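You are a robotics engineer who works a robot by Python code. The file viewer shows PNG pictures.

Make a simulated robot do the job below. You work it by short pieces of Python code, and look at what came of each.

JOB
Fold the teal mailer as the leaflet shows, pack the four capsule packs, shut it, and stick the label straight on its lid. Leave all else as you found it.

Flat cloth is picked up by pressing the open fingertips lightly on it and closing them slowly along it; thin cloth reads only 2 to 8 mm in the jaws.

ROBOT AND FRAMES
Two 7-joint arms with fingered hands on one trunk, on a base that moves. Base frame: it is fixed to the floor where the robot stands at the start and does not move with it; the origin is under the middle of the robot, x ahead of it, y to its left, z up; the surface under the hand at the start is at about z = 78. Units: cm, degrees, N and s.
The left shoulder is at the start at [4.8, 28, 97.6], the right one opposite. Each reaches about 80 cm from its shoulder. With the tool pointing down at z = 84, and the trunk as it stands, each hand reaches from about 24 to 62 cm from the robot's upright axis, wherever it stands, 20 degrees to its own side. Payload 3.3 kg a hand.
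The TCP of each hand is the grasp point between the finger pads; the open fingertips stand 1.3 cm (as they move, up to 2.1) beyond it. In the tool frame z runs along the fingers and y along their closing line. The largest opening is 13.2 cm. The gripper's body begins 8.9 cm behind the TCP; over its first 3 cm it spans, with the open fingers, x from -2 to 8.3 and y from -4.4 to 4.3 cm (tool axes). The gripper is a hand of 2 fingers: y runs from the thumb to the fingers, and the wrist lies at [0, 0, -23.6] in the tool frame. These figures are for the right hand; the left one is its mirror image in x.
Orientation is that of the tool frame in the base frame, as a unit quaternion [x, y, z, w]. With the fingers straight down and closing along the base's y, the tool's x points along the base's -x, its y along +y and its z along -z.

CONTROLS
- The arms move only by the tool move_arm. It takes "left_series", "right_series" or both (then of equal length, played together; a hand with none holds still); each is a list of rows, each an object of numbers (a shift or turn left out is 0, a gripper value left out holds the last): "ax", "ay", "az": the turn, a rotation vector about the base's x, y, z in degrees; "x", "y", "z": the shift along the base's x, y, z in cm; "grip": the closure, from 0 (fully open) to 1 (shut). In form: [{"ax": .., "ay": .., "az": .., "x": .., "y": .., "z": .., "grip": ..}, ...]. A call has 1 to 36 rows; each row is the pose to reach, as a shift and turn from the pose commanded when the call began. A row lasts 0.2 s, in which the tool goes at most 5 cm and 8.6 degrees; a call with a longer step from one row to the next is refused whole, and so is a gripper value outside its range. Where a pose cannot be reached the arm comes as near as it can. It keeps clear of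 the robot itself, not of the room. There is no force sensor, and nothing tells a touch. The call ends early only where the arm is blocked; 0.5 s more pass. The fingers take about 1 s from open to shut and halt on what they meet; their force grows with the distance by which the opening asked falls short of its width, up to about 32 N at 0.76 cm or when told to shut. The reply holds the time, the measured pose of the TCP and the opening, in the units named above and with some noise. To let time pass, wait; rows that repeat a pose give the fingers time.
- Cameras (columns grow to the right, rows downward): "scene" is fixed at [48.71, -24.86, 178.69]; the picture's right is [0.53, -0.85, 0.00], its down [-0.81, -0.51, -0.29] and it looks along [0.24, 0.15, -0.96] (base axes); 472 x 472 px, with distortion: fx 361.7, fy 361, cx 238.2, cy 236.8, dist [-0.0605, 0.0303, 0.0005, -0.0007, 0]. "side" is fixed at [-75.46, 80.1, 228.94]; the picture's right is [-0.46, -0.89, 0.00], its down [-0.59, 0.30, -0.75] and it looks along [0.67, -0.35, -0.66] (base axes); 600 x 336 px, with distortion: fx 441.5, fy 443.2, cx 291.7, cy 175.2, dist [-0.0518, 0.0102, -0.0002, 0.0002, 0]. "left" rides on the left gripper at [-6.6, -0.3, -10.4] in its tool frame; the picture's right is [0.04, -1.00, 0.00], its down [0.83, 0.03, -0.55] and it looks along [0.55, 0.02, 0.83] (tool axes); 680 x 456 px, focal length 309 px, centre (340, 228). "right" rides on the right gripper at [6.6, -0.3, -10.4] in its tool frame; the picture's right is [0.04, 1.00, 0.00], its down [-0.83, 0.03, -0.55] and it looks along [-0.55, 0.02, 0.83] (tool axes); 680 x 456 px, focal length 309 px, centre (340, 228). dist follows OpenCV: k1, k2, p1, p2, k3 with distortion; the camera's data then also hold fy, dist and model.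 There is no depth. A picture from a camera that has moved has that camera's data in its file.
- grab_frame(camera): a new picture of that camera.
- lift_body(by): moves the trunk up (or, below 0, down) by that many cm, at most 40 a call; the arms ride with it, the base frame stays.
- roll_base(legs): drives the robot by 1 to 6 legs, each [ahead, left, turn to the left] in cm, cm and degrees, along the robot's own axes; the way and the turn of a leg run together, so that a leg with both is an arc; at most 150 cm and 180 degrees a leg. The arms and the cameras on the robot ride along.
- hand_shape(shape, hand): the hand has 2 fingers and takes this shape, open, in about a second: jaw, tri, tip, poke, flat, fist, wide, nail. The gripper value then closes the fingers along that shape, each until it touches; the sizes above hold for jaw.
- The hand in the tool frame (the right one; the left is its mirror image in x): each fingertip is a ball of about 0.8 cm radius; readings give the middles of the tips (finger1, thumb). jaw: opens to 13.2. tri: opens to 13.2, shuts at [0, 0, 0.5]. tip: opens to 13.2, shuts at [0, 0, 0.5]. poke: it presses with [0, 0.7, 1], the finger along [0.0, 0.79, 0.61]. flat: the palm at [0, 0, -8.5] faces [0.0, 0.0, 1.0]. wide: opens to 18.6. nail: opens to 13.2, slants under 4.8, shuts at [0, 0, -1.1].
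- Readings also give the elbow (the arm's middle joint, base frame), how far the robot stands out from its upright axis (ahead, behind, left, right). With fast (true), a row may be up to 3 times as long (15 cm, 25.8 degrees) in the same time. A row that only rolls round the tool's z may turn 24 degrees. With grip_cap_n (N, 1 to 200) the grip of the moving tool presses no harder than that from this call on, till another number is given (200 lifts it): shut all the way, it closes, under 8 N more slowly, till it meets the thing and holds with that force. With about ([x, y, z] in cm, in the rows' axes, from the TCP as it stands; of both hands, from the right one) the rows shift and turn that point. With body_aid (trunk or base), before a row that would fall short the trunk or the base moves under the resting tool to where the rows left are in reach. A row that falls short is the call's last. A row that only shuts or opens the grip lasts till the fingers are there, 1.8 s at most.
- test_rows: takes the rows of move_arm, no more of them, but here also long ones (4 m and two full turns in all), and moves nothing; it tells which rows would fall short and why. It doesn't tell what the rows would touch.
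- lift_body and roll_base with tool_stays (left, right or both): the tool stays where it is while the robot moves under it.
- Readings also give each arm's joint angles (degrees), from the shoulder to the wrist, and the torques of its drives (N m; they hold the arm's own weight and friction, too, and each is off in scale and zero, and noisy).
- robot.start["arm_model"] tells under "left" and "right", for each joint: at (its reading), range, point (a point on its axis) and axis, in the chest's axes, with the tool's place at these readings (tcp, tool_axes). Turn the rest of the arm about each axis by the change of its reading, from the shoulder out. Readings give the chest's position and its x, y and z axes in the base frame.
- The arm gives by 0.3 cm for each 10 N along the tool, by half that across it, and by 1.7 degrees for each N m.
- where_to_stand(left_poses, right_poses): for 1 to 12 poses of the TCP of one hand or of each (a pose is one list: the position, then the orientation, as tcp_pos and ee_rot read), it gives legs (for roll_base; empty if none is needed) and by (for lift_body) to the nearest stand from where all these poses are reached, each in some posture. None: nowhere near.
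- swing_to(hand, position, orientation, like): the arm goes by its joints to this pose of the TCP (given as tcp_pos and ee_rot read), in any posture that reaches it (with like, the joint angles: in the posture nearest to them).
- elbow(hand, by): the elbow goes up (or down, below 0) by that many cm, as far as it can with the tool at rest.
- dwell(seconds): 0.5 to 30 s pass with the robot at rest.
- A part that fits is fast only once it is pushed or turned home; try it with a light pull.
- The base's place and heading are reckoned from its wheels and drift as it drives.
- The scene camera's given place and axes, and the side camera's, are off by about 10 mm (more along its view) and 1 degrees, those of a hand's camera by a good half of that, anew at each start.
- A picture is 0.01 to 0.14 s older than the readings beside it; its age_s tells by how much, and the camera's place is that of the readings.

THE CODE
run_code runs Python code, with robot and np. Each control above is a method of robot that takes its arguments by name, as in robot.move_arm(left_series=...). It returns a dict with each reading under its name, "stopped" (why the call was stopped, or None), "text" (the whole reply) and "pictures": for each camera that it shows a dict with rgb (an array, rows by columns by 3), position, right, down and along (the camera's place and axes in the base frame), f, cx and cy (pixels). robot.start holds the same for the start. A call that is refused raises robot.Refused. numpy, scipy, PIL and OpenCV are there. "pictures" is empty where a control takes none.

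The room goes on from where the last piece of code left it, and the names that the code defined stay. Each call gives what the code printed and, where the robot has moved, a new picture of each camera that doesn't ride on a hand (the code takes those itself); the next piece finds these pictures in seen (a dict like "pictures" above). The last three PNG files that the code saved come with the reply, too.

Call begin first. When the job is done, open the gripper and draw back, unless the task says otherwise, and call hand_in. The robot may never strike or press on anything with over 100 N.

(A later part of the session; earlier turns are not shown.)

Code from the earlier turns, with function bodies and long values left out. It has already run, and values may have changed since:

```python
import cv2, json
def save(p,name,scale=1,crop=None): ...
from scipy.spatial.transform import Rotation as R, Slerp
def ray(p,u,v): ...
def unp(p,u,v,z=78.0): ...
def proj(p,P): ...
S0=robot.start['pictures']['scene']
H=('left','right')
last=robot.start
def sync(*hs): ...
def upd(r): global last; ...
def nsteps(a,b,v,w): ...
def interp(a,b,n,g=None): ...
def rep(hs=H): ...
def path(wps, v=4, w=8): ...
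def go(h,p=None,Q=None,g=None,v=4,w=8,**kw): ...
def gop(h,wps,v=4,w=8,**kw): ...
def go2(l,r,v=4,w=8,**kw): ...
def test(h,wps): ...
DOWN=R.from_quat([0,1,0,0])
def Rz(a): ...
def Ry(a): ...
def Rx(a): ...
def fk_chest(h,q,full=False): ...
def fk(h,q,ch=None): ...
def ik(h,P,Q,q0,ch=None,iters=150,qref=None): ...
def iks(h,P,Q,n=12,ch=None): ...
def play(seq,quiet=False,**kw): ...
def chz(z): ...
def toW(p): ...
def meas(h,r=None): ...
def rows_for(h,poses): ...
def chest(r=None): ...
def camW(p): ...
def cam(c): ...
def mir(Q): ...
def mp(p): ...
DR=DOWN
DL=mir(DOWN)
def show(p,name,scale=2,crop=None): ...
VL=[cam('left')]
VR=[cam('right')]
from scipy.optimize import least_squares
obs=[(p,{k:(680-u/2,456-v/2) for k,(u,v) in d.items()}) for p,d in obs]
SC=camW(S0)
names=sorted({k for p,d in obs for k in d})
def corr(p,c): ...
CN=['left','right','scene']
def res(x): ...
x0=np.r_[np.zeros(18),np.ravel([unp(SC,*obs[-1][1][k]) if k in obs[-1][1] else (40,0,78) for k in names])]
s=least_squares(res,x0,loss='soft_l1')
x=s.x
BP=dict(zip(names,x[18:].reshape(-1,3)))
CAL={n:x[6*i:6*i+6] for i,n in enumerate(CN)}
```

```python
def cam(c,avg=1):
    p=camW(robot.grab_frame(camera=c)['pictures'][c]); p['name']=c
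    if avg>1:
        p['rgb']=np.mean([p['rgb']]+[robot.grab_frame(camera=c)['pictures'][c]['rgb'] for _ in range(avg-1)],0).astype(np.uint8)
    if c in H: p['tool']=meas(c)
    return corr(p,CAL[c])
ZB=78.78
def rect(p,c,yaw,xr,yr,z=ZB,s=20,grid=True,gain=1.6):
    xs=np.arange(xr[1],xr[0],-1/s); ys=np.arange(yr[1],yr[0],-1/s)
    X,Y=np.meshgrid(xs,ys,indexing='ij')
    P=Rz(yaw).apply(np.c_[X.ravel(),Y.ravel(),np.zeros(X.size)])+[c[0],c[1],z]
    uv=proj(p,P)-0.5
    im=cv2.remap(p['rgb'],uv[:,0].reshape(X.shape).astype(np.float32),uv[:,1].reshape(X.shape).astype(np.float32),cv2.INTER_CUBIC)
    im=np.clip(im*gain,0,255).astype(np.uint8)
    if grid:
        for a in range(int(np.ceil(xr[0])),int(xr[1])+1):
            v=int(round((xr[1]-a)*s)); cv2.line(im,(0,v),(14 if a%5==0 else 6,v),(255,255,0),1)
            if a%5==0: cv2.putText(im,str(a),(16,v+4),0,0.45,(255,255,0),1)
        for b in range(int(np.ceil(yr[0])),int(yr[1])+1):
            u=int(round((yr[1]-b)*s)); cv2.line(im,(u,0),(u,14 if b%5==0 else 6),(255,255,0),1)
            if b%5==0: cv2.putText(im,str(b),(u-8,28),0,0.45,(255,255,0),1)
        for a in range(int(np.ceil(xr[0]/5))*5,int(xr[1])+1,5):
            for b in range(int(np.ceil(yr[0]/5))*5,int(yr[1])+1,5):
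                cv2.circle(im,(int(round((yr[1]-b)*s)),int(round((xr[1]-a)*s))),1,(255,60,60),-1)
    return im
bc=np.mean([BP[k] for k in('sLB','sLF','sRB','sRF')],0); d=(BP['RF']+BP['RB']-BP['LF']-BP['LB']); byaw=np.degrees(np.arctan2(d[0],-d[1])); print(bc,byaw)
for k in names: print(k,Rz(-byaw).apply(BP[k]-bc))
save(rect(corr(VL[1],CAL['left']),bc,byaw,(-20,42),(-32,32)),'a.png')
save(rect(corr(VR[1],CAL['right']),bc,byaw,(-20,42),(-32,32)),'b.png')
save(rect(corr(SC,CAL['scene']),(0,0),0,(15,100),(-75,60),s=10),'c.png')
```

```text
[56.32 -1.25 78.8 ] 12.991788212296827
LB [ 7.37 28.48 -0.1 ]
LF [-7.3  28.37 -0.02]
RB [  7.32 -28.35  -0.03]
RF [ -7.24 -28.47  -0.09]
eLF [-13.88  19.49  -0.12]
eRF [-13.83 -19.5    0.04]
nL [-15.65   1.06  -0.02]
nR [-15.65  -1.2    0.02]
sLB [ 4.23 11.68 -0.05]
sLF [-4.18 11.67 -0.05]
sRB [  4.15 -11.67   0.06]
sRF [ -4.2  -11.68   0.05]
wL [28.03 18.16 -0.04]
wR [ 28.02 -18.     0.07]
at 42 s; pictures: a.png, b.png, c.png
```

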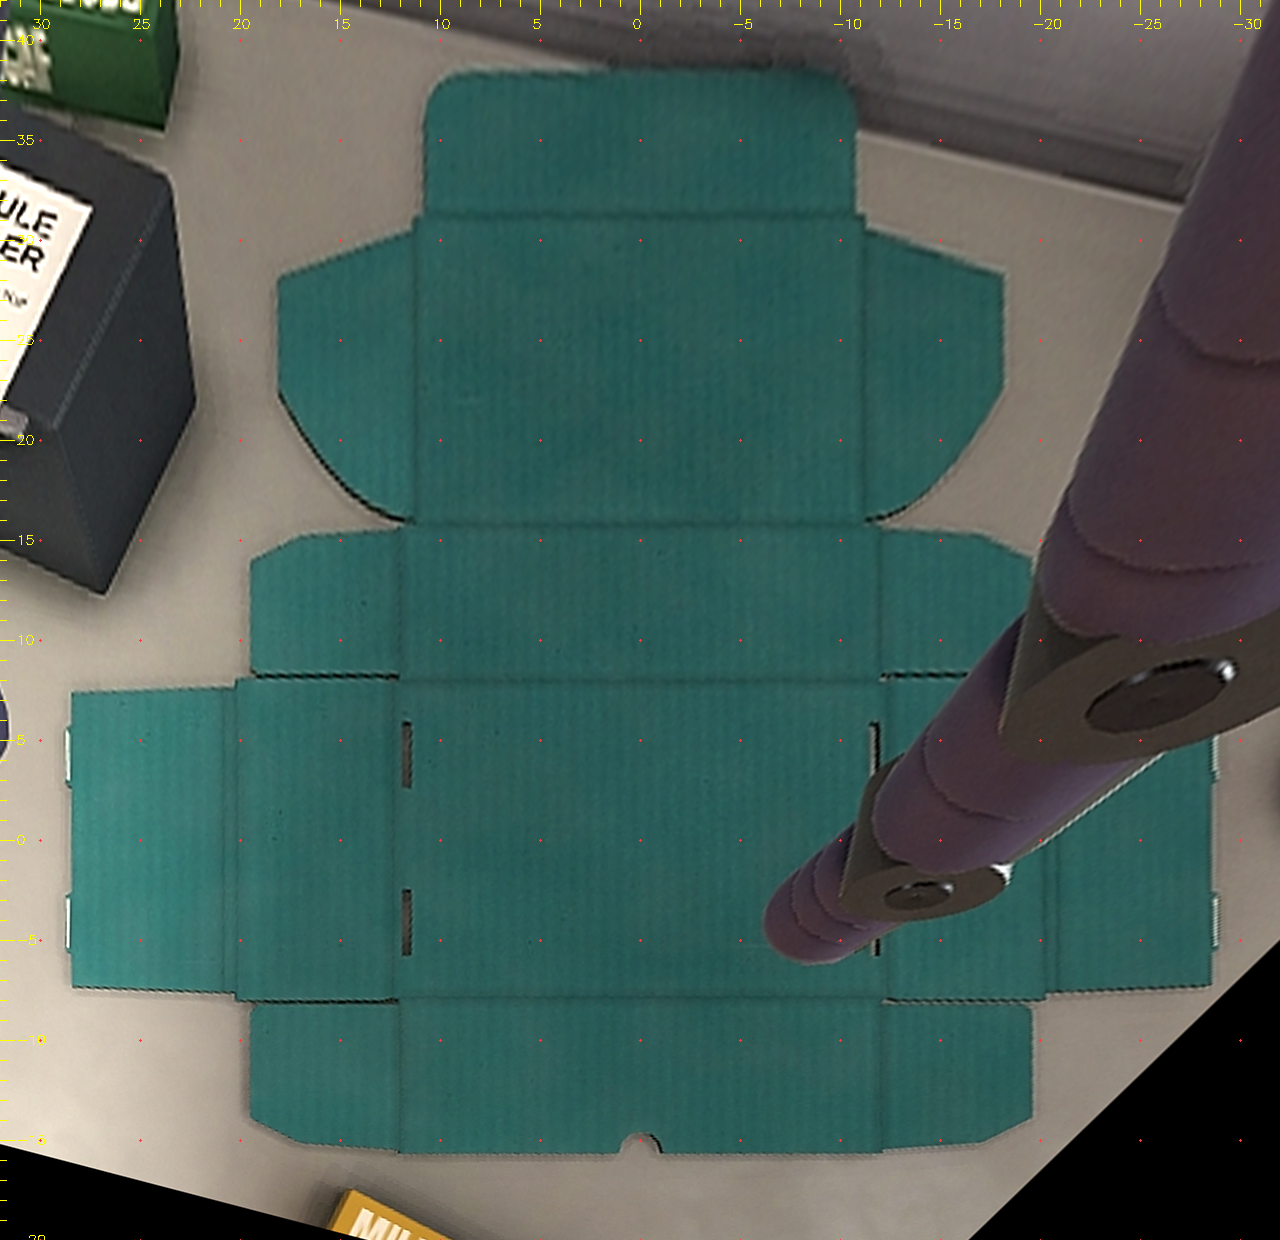

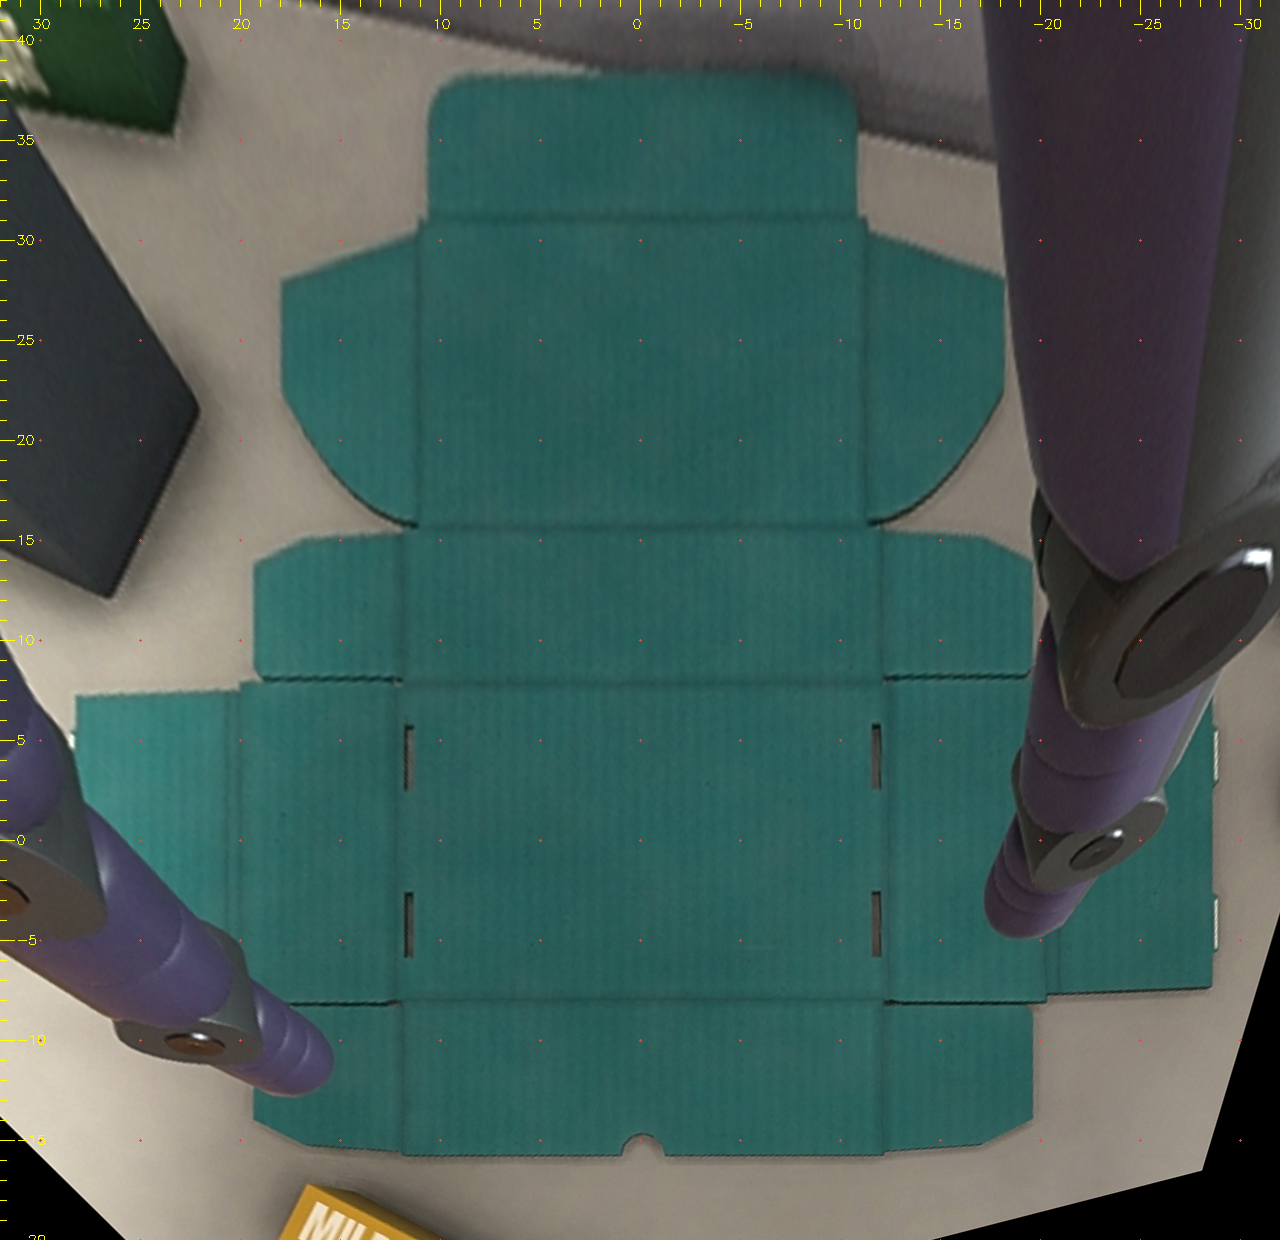

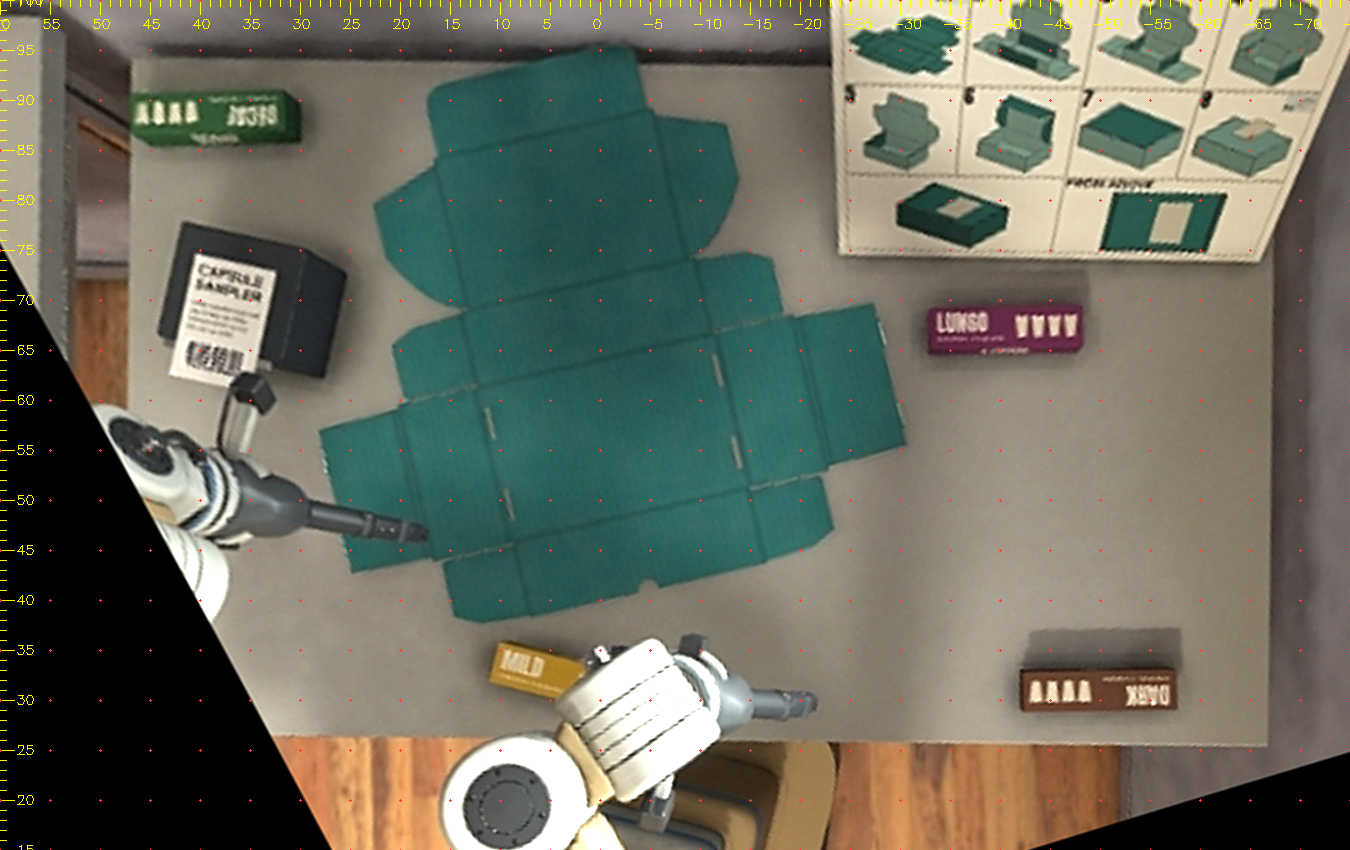

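```python
VLc=[corr(p,CAL['left']) for p in VL]; VRc=[corr(p,CAL['right']) for p in VR]
def px(p,U,V,s=2):
    return (680-U/s,456-V/s) if p['name'] in H else (U/s,V/s)
def tri(*o):
    A=np.zeros((3,3));b=np.zeros(3);rs=[]
    for p,U,V in o:
        c,d=ray(p,*px(p,U,V)); M=np.eye(3)-np.outer(d,d); A+=M; b+=M@c; rs.append((c,M))
    X=np.linalg.solve(A,b); return X,round(max(np.linalg.norm(M@(X-c)) for c,M in rs),2)
def up(p,U,V,z): return unp(p,*px(p,U,V),z)
A=tri((VLc[2],727,845),(VRc[1],224,616),(VLc[3],1124,783),(VLc[1],746,849),(VRc[0],144,844))
B=tri((VRc[1],122,693),(VLc[3],1320,866))
C=tri((VLc[2],1129,745),(VRc[2],133,574),(VLc[3],1321,530))
D=tri((VLc[2],1197,869),(VRc[2],24,577))
print(A,B,C,D,sep='\n'); print(np.linalg.norm(A[0]-C[0]),np.linalg.norm(A[0]-B[0]),np.linalg.norm(C[0]-D[0]))
go('right',(42,-14,98),DR)
r=upd(robot.hand_shape(shape='nail',hand='left')); print(r['left_fingertips'],r['left_opening'],meas('left')[0])
go('left',(44,14,98),Rz(90)*DL)
go('right',(44,-6,96),Rz(90)*Ry(-20)*DR)
for g in (0.5,0.65,0.8,1.0):
    go('left',g=g,quiet=True); print(g,last['left_opening'],last['left_fingertips'])
    if g in(0.65,1.0):
        p=cam('right'); show(p,'n%d.png'%(g*100))
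p=cam('left'); show(p,'l.png')
```

```text
(array([36.05,  9.54, 80.18]), np.float64(0.7))
(array([32.12, 10.09, 81.16]), np.float64(0.0))
(array([32.3 , -5.41, 81.24]), np.float64(0.13))
(array([28.57, -4.45, 81.33]), np.float64(0.06))
15.453017125833536 4.0866200053838675 3.8452732657826805
right at [ 41.92 -13.95  98.02] err [-0.08  0.05  0.02] rot err 0.3 open 13.17 j [106, 10, -114, 86, -69, 16, 76]
[[0.0, 7.4, 0.42], [-0.02, -7.51, 0.52]] 13.2 [40.01 26.16 98.04]
left at [44.04 14.16 97.98] err [ 0.04  0.16 -0.02] rot err 0.4 open 13.2 j [103, 9, -111, 78, -74, 16, 159]
right at [43.89 -6.   96.11] err [-0.11 -0.    0.11] rot err 0.2 open 13.17 j [105, 10, -125, 84, -38, 21, -8]
0.5 6.61 [[-0.01, 3.7, 0.09], [-0.06, -3.95, 0.06]]
0.65 4.78 [[-0.04, 3.13, -1.05], [0.0, -3.26, -1.03]]
0.8 2.29 [[0.04, 1.67, -1.21], [-0.03, -1.96, -1.23]]
1.0 0.0 [[-0.03, 0.42, -1.21], [-0.01, -0.69, -1.18]]
at 57 s; pictures: scene, side, n65.png, n100.png, l.png
```

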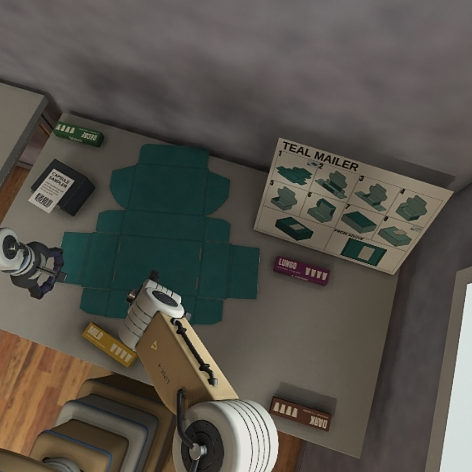

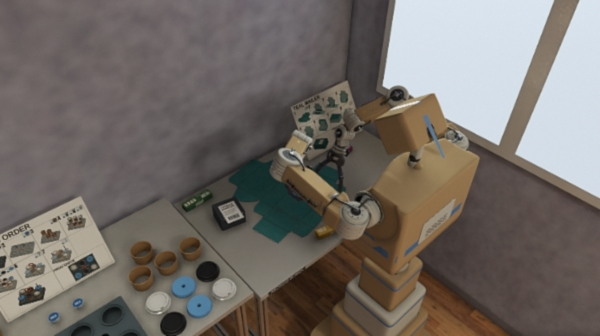

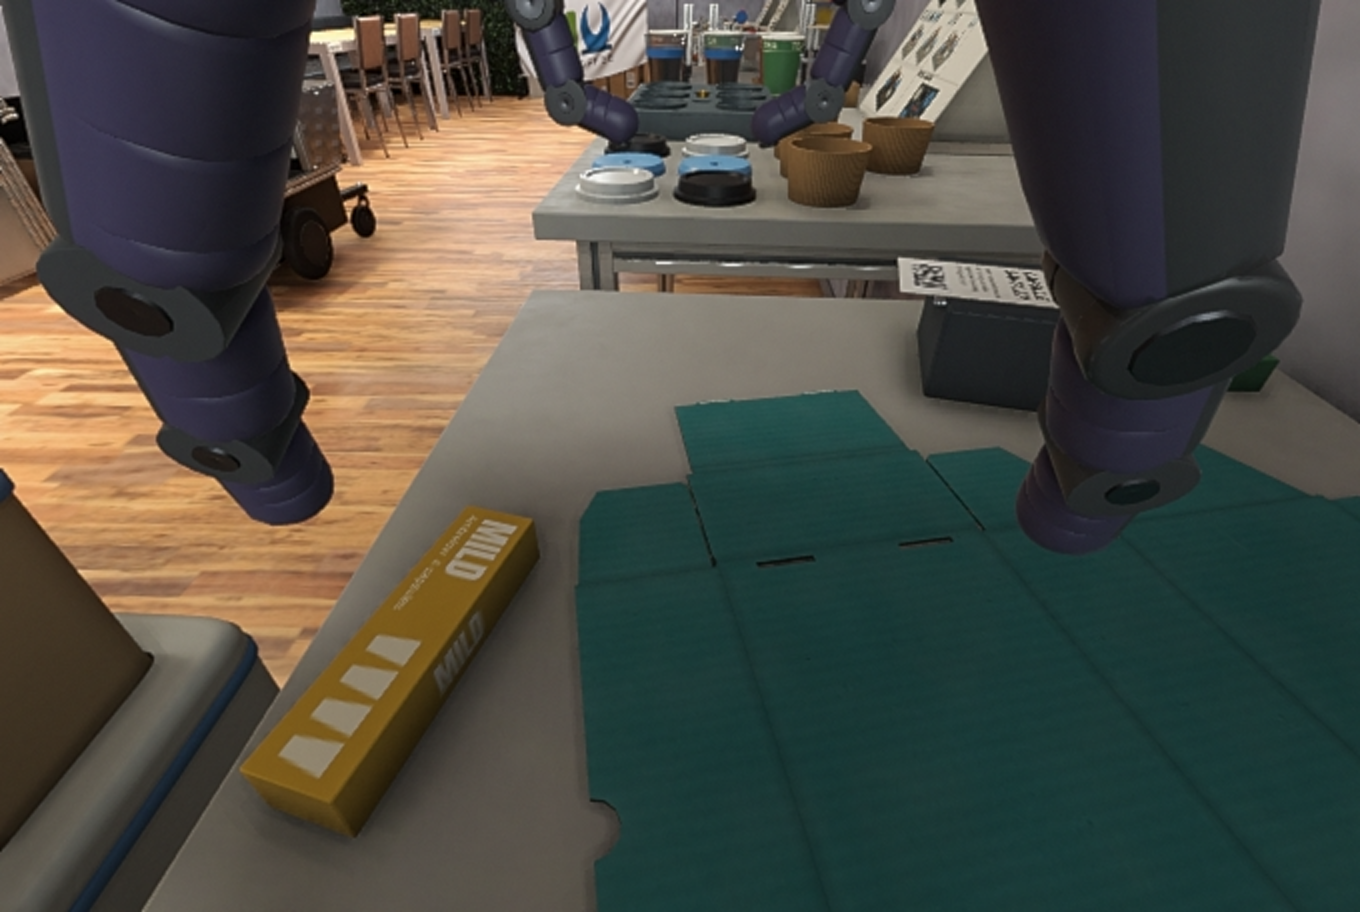

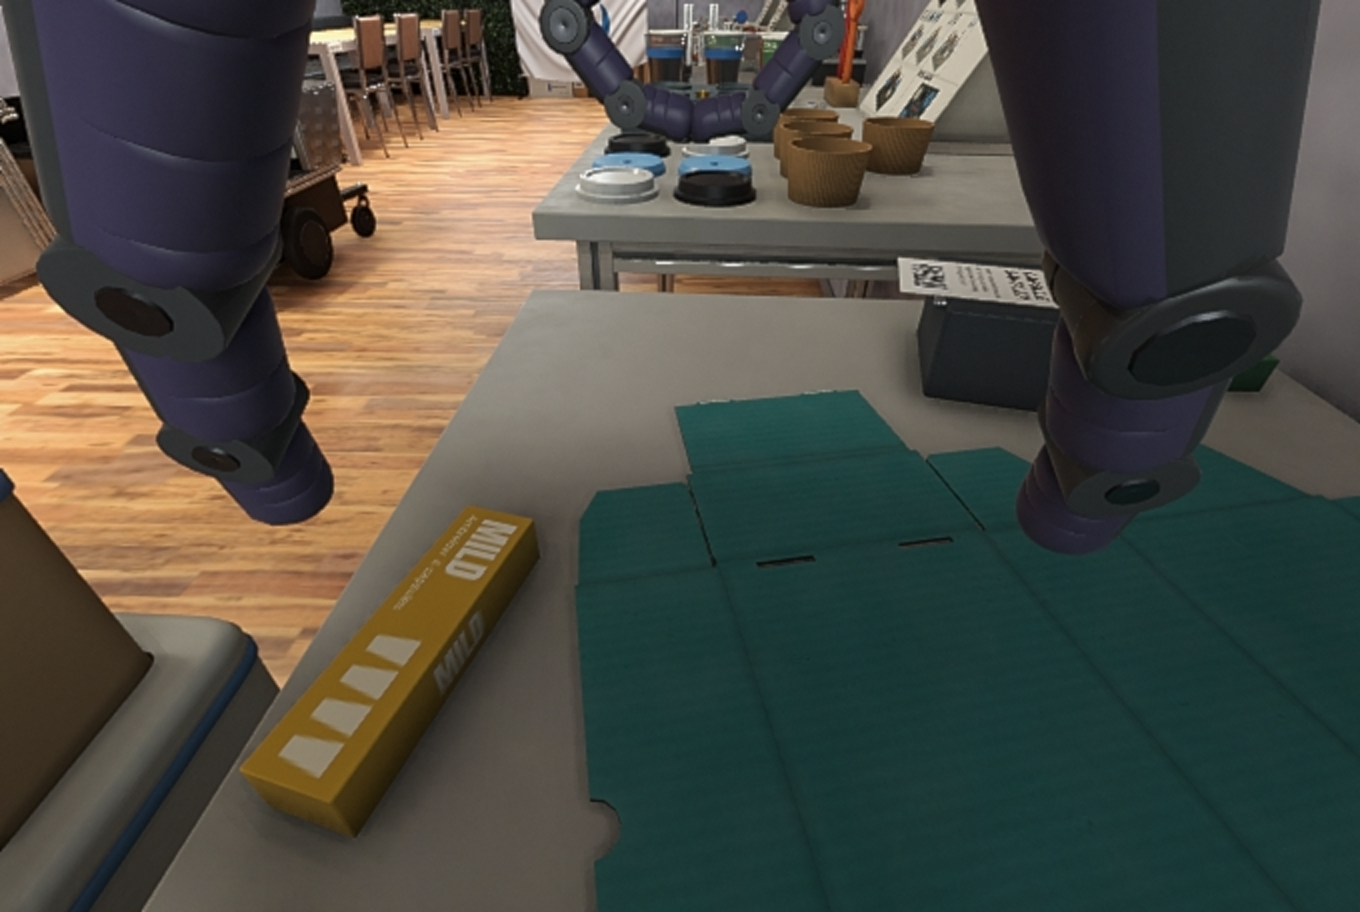

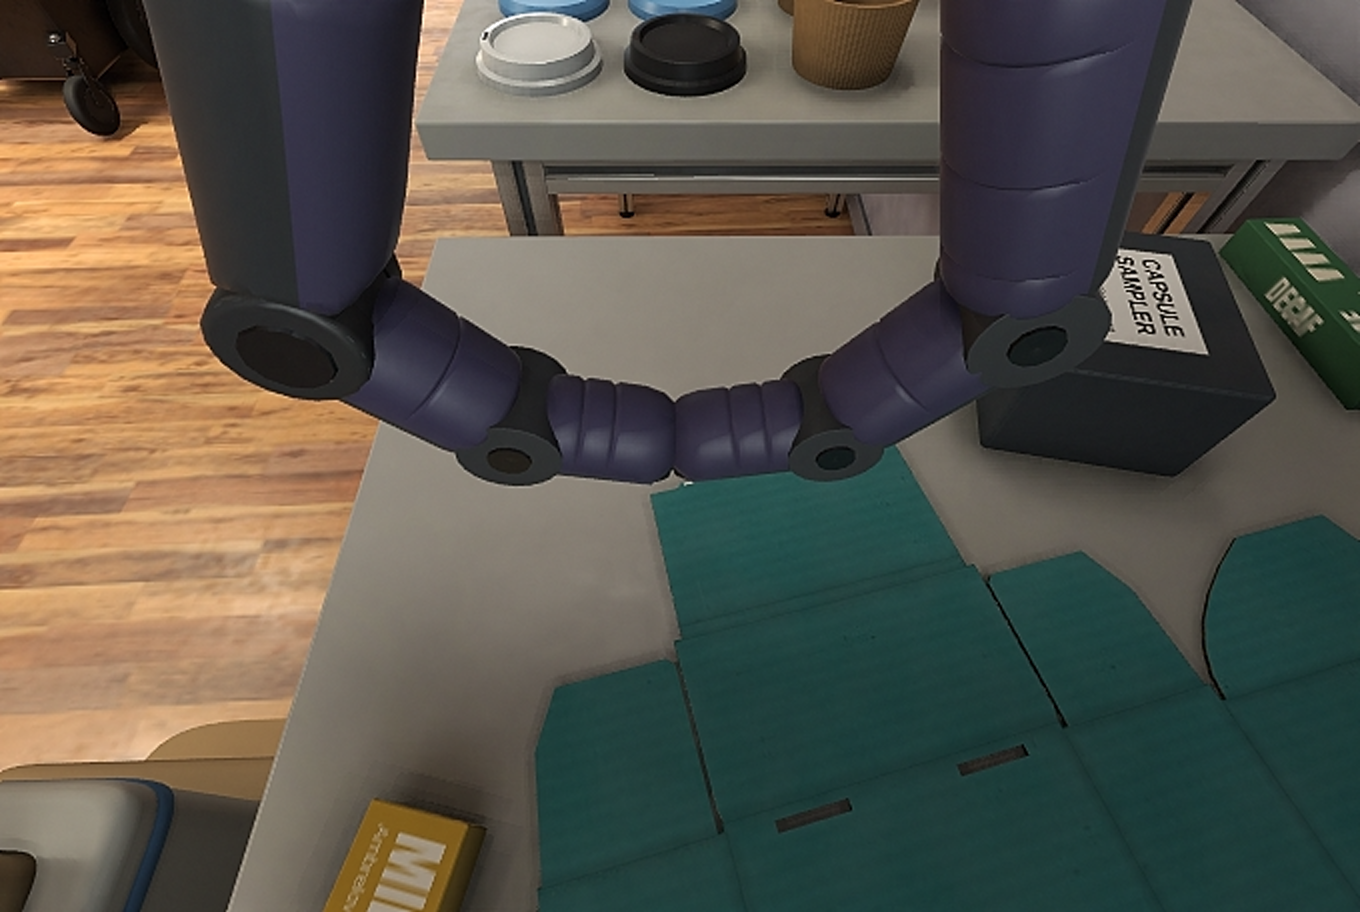

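```python
go('left',(42,28,98),Rz(30)*DL,g=0.0)
JT={}
for g in (0.2,0.4,0.5,0.6,0.7,0.8,0.9,1.0):
    go('right',g=g,quiet=True); JT[g]=(last['right_opening'],last['right_fingertips']); print(g,JT[g])
Qm=Rz(76.3)*DR
test('right',[((32.2,2.35,92),Qm),((32.2,2.35,80.6),Qm)])
go('right',(32.2,2.35,89),Qm,g=0.45)
p=cam('right'); show(p,'r.png')
```

```text
left at [41.89 28.16 97.99] err [-0.11  0.16 -0.01] rot err 0.4 open 13.06 j [112, 31, -124, 96, -65, 16, 93]
0.2 (10.0, [[-0.02, 5.5, 0.63], [-0.02, -5.95, 0.5]])
0.4 (7.76, [[-0.05, 4.56, 0.52], [-0.02, -4.67, 0.42]])
0.5 (6.4, [[-0.07, 4.02, 0.55], [-0.04, -4.13, 0.58]])
0.6 (5.18, [[0.03, 3.26, 0.47], [0.01, -3.57, 0.5]])
0.7 (3.88, [[0.04, 2.69, 0.5], [0.01, -2.86, 0.46]])
0.8 (2.31, [[-0.02, 1.7, 0.47], [0.01, -1.91, 0.44]])
0.9 (1.27, [[0.01, 1.22, 0.39], [0.02, -1.4, 0.45]])
1.0 (0.0, [[0.01, 0.6, 0.5], [0.04, -0.46, 0.48]])
right hand would fall short: row 2 (row 2: the arm would meet the robot's body; short by 7.4 cm and 0.0 degrees; the last pose is in reach with the trunk moved by -10.0 cm; with body_aid the robot looks for a place from which the rows are in reach)
right fingertips at the last pose, as now bent (base frame): [[31.9, 3.3, 80.2], [33.0, 3.3, 80.3]]
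right at [32.06  2.32 89.07] err [-0.14 -0.03  0.07] rot err 0.4 open 7.28 j [87, -17, -108, 73, -73, 1, 15]
at 70 s; pictures: scene, side, r.png
```

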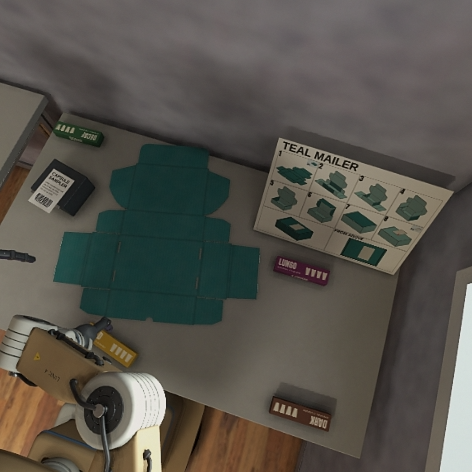

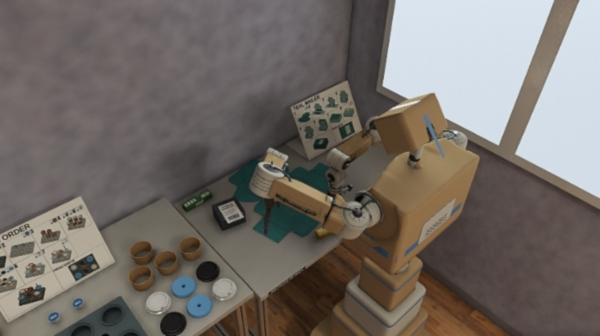

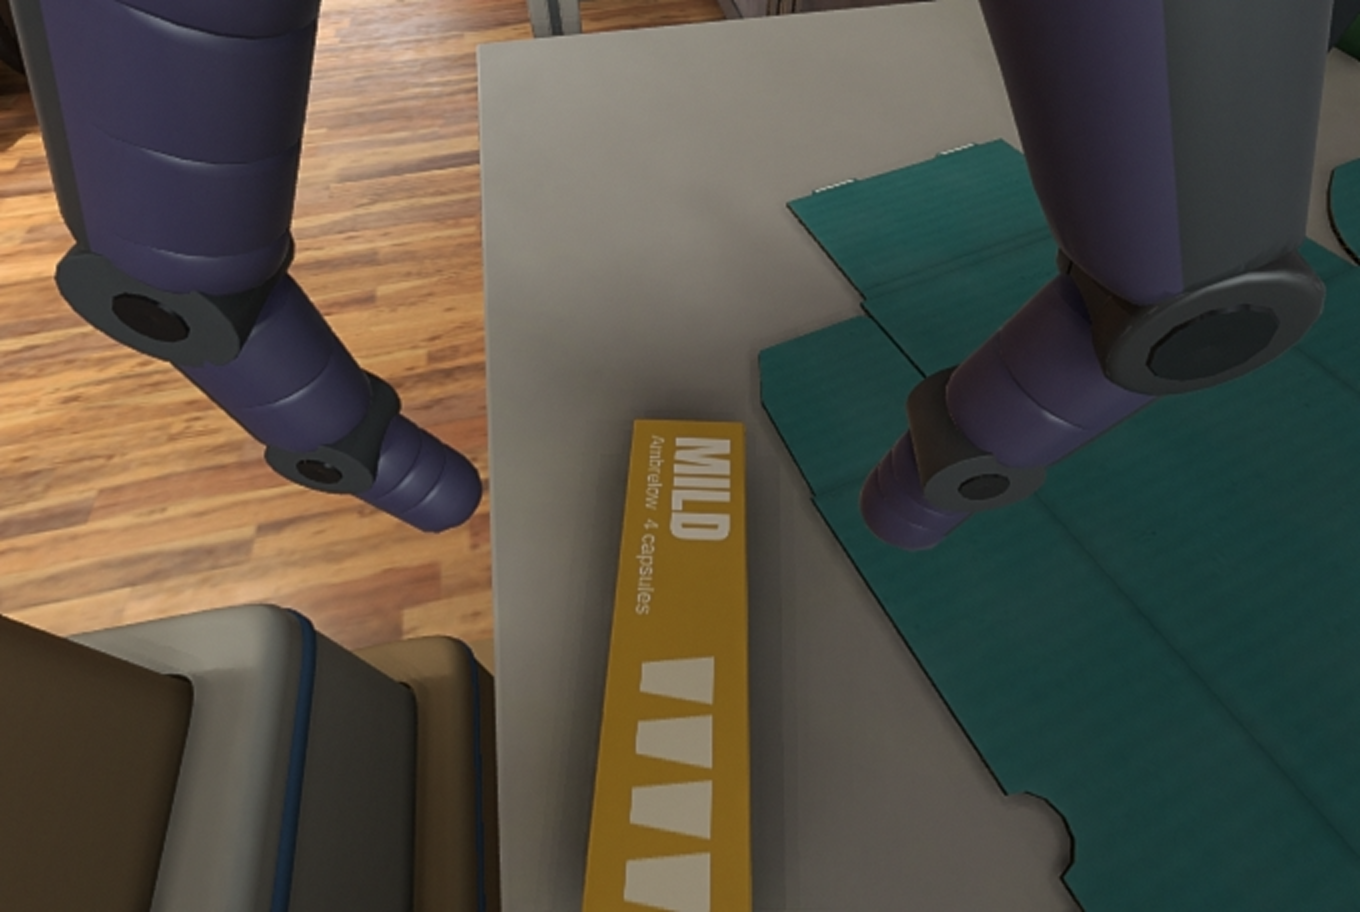

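```python
FP=p
print(up(p,635,420,81.28),up(p,744,423,81.28))
Qm=Rz(76.3)*Ry(-20)*DR
r=test('right',[((32.2,2.2,86),Qm),((32.2,2.2,80.2),Qm)])
if 'every row' in r['text']:
    gop('right',[((32.2,2.2,86),Qm),((32.2,2.2,80.2),Qm)],v=2)
    go('right',g=1.0,grip_cap_n=10)
    gop('right',[((32.2,2.2,88),Qm)],v=2)
    p=cam('right'); show(p,'r.png',1.5)
```

```text
[32.25 10.15 81.28] [36.08  9.22 81.28]
every row is in reach
right fingertips at the last pose, as now bent (base frame): [[28.1, 3.3, 79.7], [37.0, 3.4, 79.8]]
right at [32.08  2.26 80.34] err [-0.12  0.06  0.14] rot err 0.3 open 7.28 j [71, 2, -112, 85, -45, -19, 1]
right at [32.08  2.26 80.35] err [-0.12  0.06  0.15] rot err 0.3 open 3.56 j [71, 2, -112, 86, -45, -19, 1]
right at [32.01  2.33 88.18] err [-0.19  0.13  0.18] rot err 0.4 open 3.55 j [81, 4, -106, 98, -55, -17, 13]
at 75 s; pictures: scene, side, r.png
```

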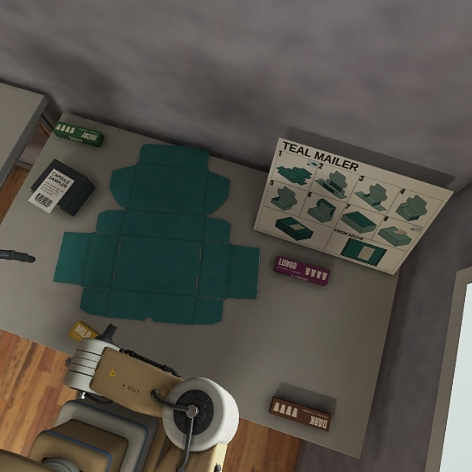

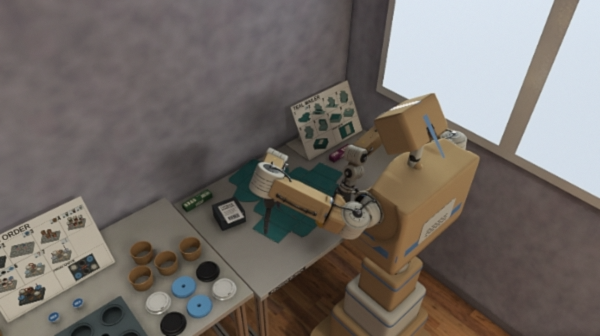

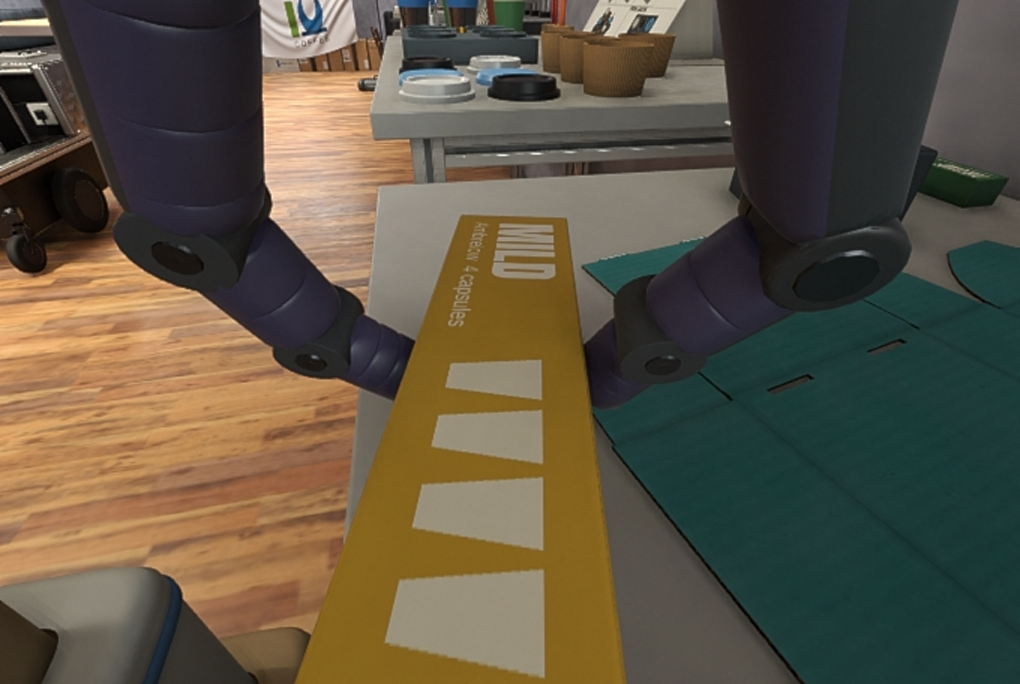

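```python
Q2=Rz(0)*Ry(-20)*DR
wp=[((38,-20,89),Rz(45)*Ry(-20)*DR),((47,-49,88),Q2),((47,-49,80.3),Q2)]
r=test('right',wp)
if 'every row' in r['text']:
    gop('right',wp[:2]); gop('right',wp[2:],v=1.5)
    go('right',g=0.45)
    go('right',(45,-47,92),Q2)
    p=cam('right'); show(p,'r.png',1.5)
```

```text
every row is in reach
right fingertips at the last pose, as now bent (base frame): [[59.4, -40.2, 79.9], [60.6, -45.0, 80.0]]
right at [ 46.83 -48.84  88.  ] err [-0.17  0.16 -0.  ] rot err 0.4 open 3.55 j [80, 62, -103, 78, -47, -7, 16]
right at [ 46.95 -48.99  80.21] err [-0.05  0.01 -0.09] rot err 0.4 open 3.55 j [68, 54, -104, 65, -36, -3, 13]
right at [ 46.91 -48.99  80.25] err [-0.09  0.01 -0.05] rot err 0.4 open 7.21 j [68, 54, -104, 65, -36, -4, 13]
right at [ 44.93 -46.92  92.18] err [-0.07  0.08  0.18] rot err 0.4 open 7.28 j [87, 67, -103, 92, -56, -10, 23]
at 83 s; pictures: scene, side, r.png
```

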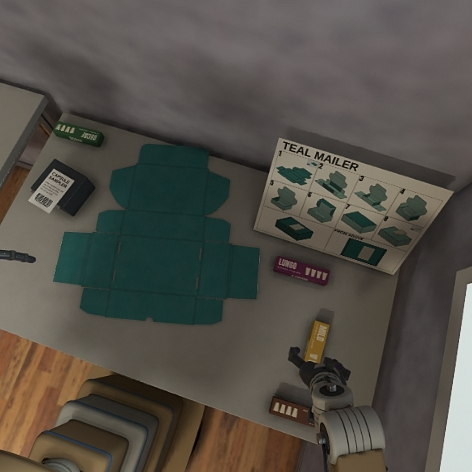

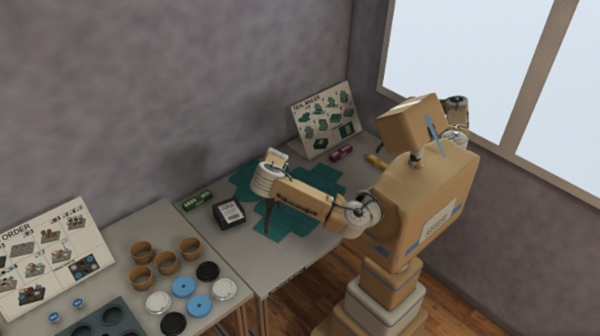

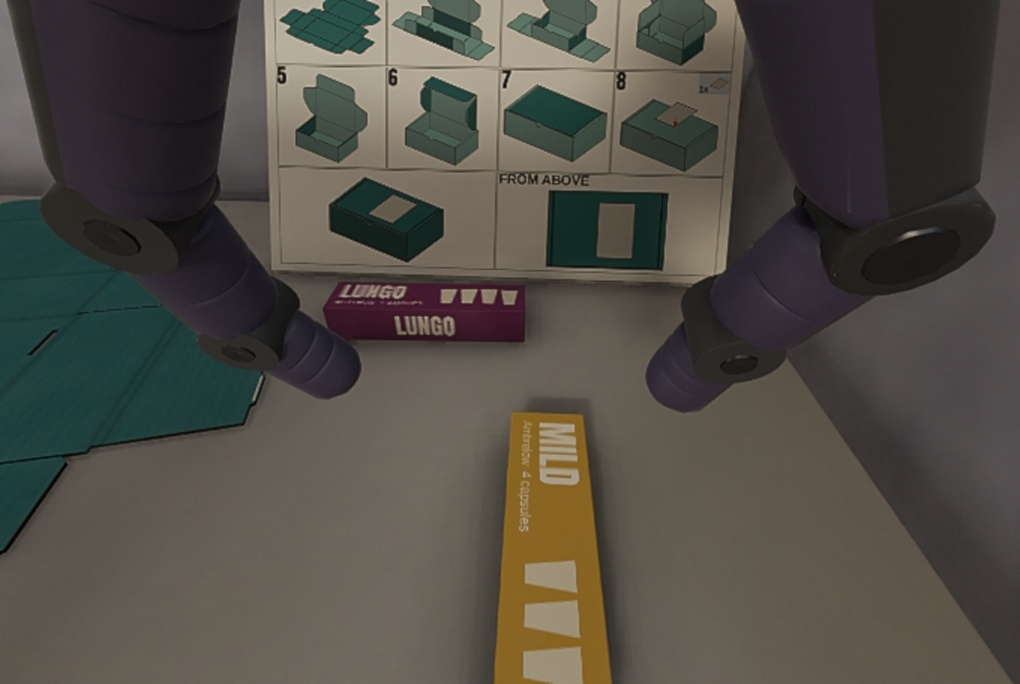

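```python
go('right',(44,-25,96),Rz(45)*Ry(-20)*DR,g=0)
go('left',(44,14,90),Rz(90)*DL)
go('right',(44,-8,98),Rz(90)*Ry(-35)*DR)
def handview(s=22):
    p=cam('right'); P,Q=meas('left')
    ys=np.arange(-11,11,1/s); zs=np.arange(-17,4,1/s); Z,Y=np.meshgrid(zs,ys,indexing='ij')
    X=Q.apply(np.c_[np.zeros(Y.size),Y.ravel(),Z.ravel()])+P
    uv=proj(p,X)-.5
    im=cv2.remap(p['rgb'],uv[:,0].reshape(Y.shape).astype(np.float32),uv[:,1].reshape(Y.shape).astype(np.float32),cv2.INTER_CUBIC)
    im=np.clip(im*1.5,0,255).astype(np.uint8)
    for a in range(-10,11,2):
        for b in range(-16,4,2): cv2.circle(im,(int((a+11)*s),int((b+17)*s)),3 if a==0==b else 1,(255,255,0),-1)
    return im
ims=[]
for sh,g in (('nail',0.68),('jaw',0),('jaw',0.6),('jaw',1),('poke',None),('flat',None),('fist',None),('tip',1),('wide',0)):
    if last['left_shape']!=sh: upd(robot.hand_shape(shape=sh,hand='left'))
    if g is not None: go('left',g=g,quiet=True)
    print(sh,g,last['left_opening'],last['left_fingertips'])
    im=handview(); cv2.putText(im,'%s %s'%(sh,g),(5,20),0,.7,(255,255,0),2); ims.append(im)
save(np.vstack([np.hstack(ims[i:i+3]) for i in(0,3,6)]),'h.png')
```

```text
right at [ 44.22 -25.13  96.16] err [ 0.22 -0.13  0.16] rot err 0.3 open 13.2 j [92, 48, -100, 105, -62, -5, 11]
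left at [44.1  13.98 89.98] err [ 0.1  -0.02 -0.02] rot err 0.2 open 13.06 j [92, 7, -113, 70, -68, 8, 155]
right at [44.09 -8.1  97.96] err [ 0.09 -0.1  -0.04] rot err 0.2 open 13.2 j [91, 29, -102, 88, -48, 18, -26]
nail 0.68 3.8 [[0.05, 2.38, -1.31], [0.01, -2.83, -1.15]]
jaw 0 13.03 [[0.04, 7.34, 0.5], [0.04, -7.41, 0.43]]
jaw 0.6 5.12 [[-0.04, 3.28, 0.53], [0.03, -3.51, 0.5]]
jaw 1 0.0 [[-0.08, 0.65, 0.47], [-0.05, -0.47, 0.39]]
poke None 0.0 [[0.06, 0.95, -3.11], [0.1, 0.13, 0.62]]
flat None 0.0 [[0.1, 3.13, 1.59], [0.02, 2.26, 0.24]]
fist None 0.0 [[0.0, 0.0, 0.82], [-0.03, -0.67, 0.09]]
tip 1 0.03 [[-0.05, 0.35, 0.61], [0.02, -0.72, 0.48]]
wide 0 18.53 [[0.03, 10.12, -1.22], [0.01, -10.19, -1.55]]
at 109 s; pictures: scene, side, h.png
```

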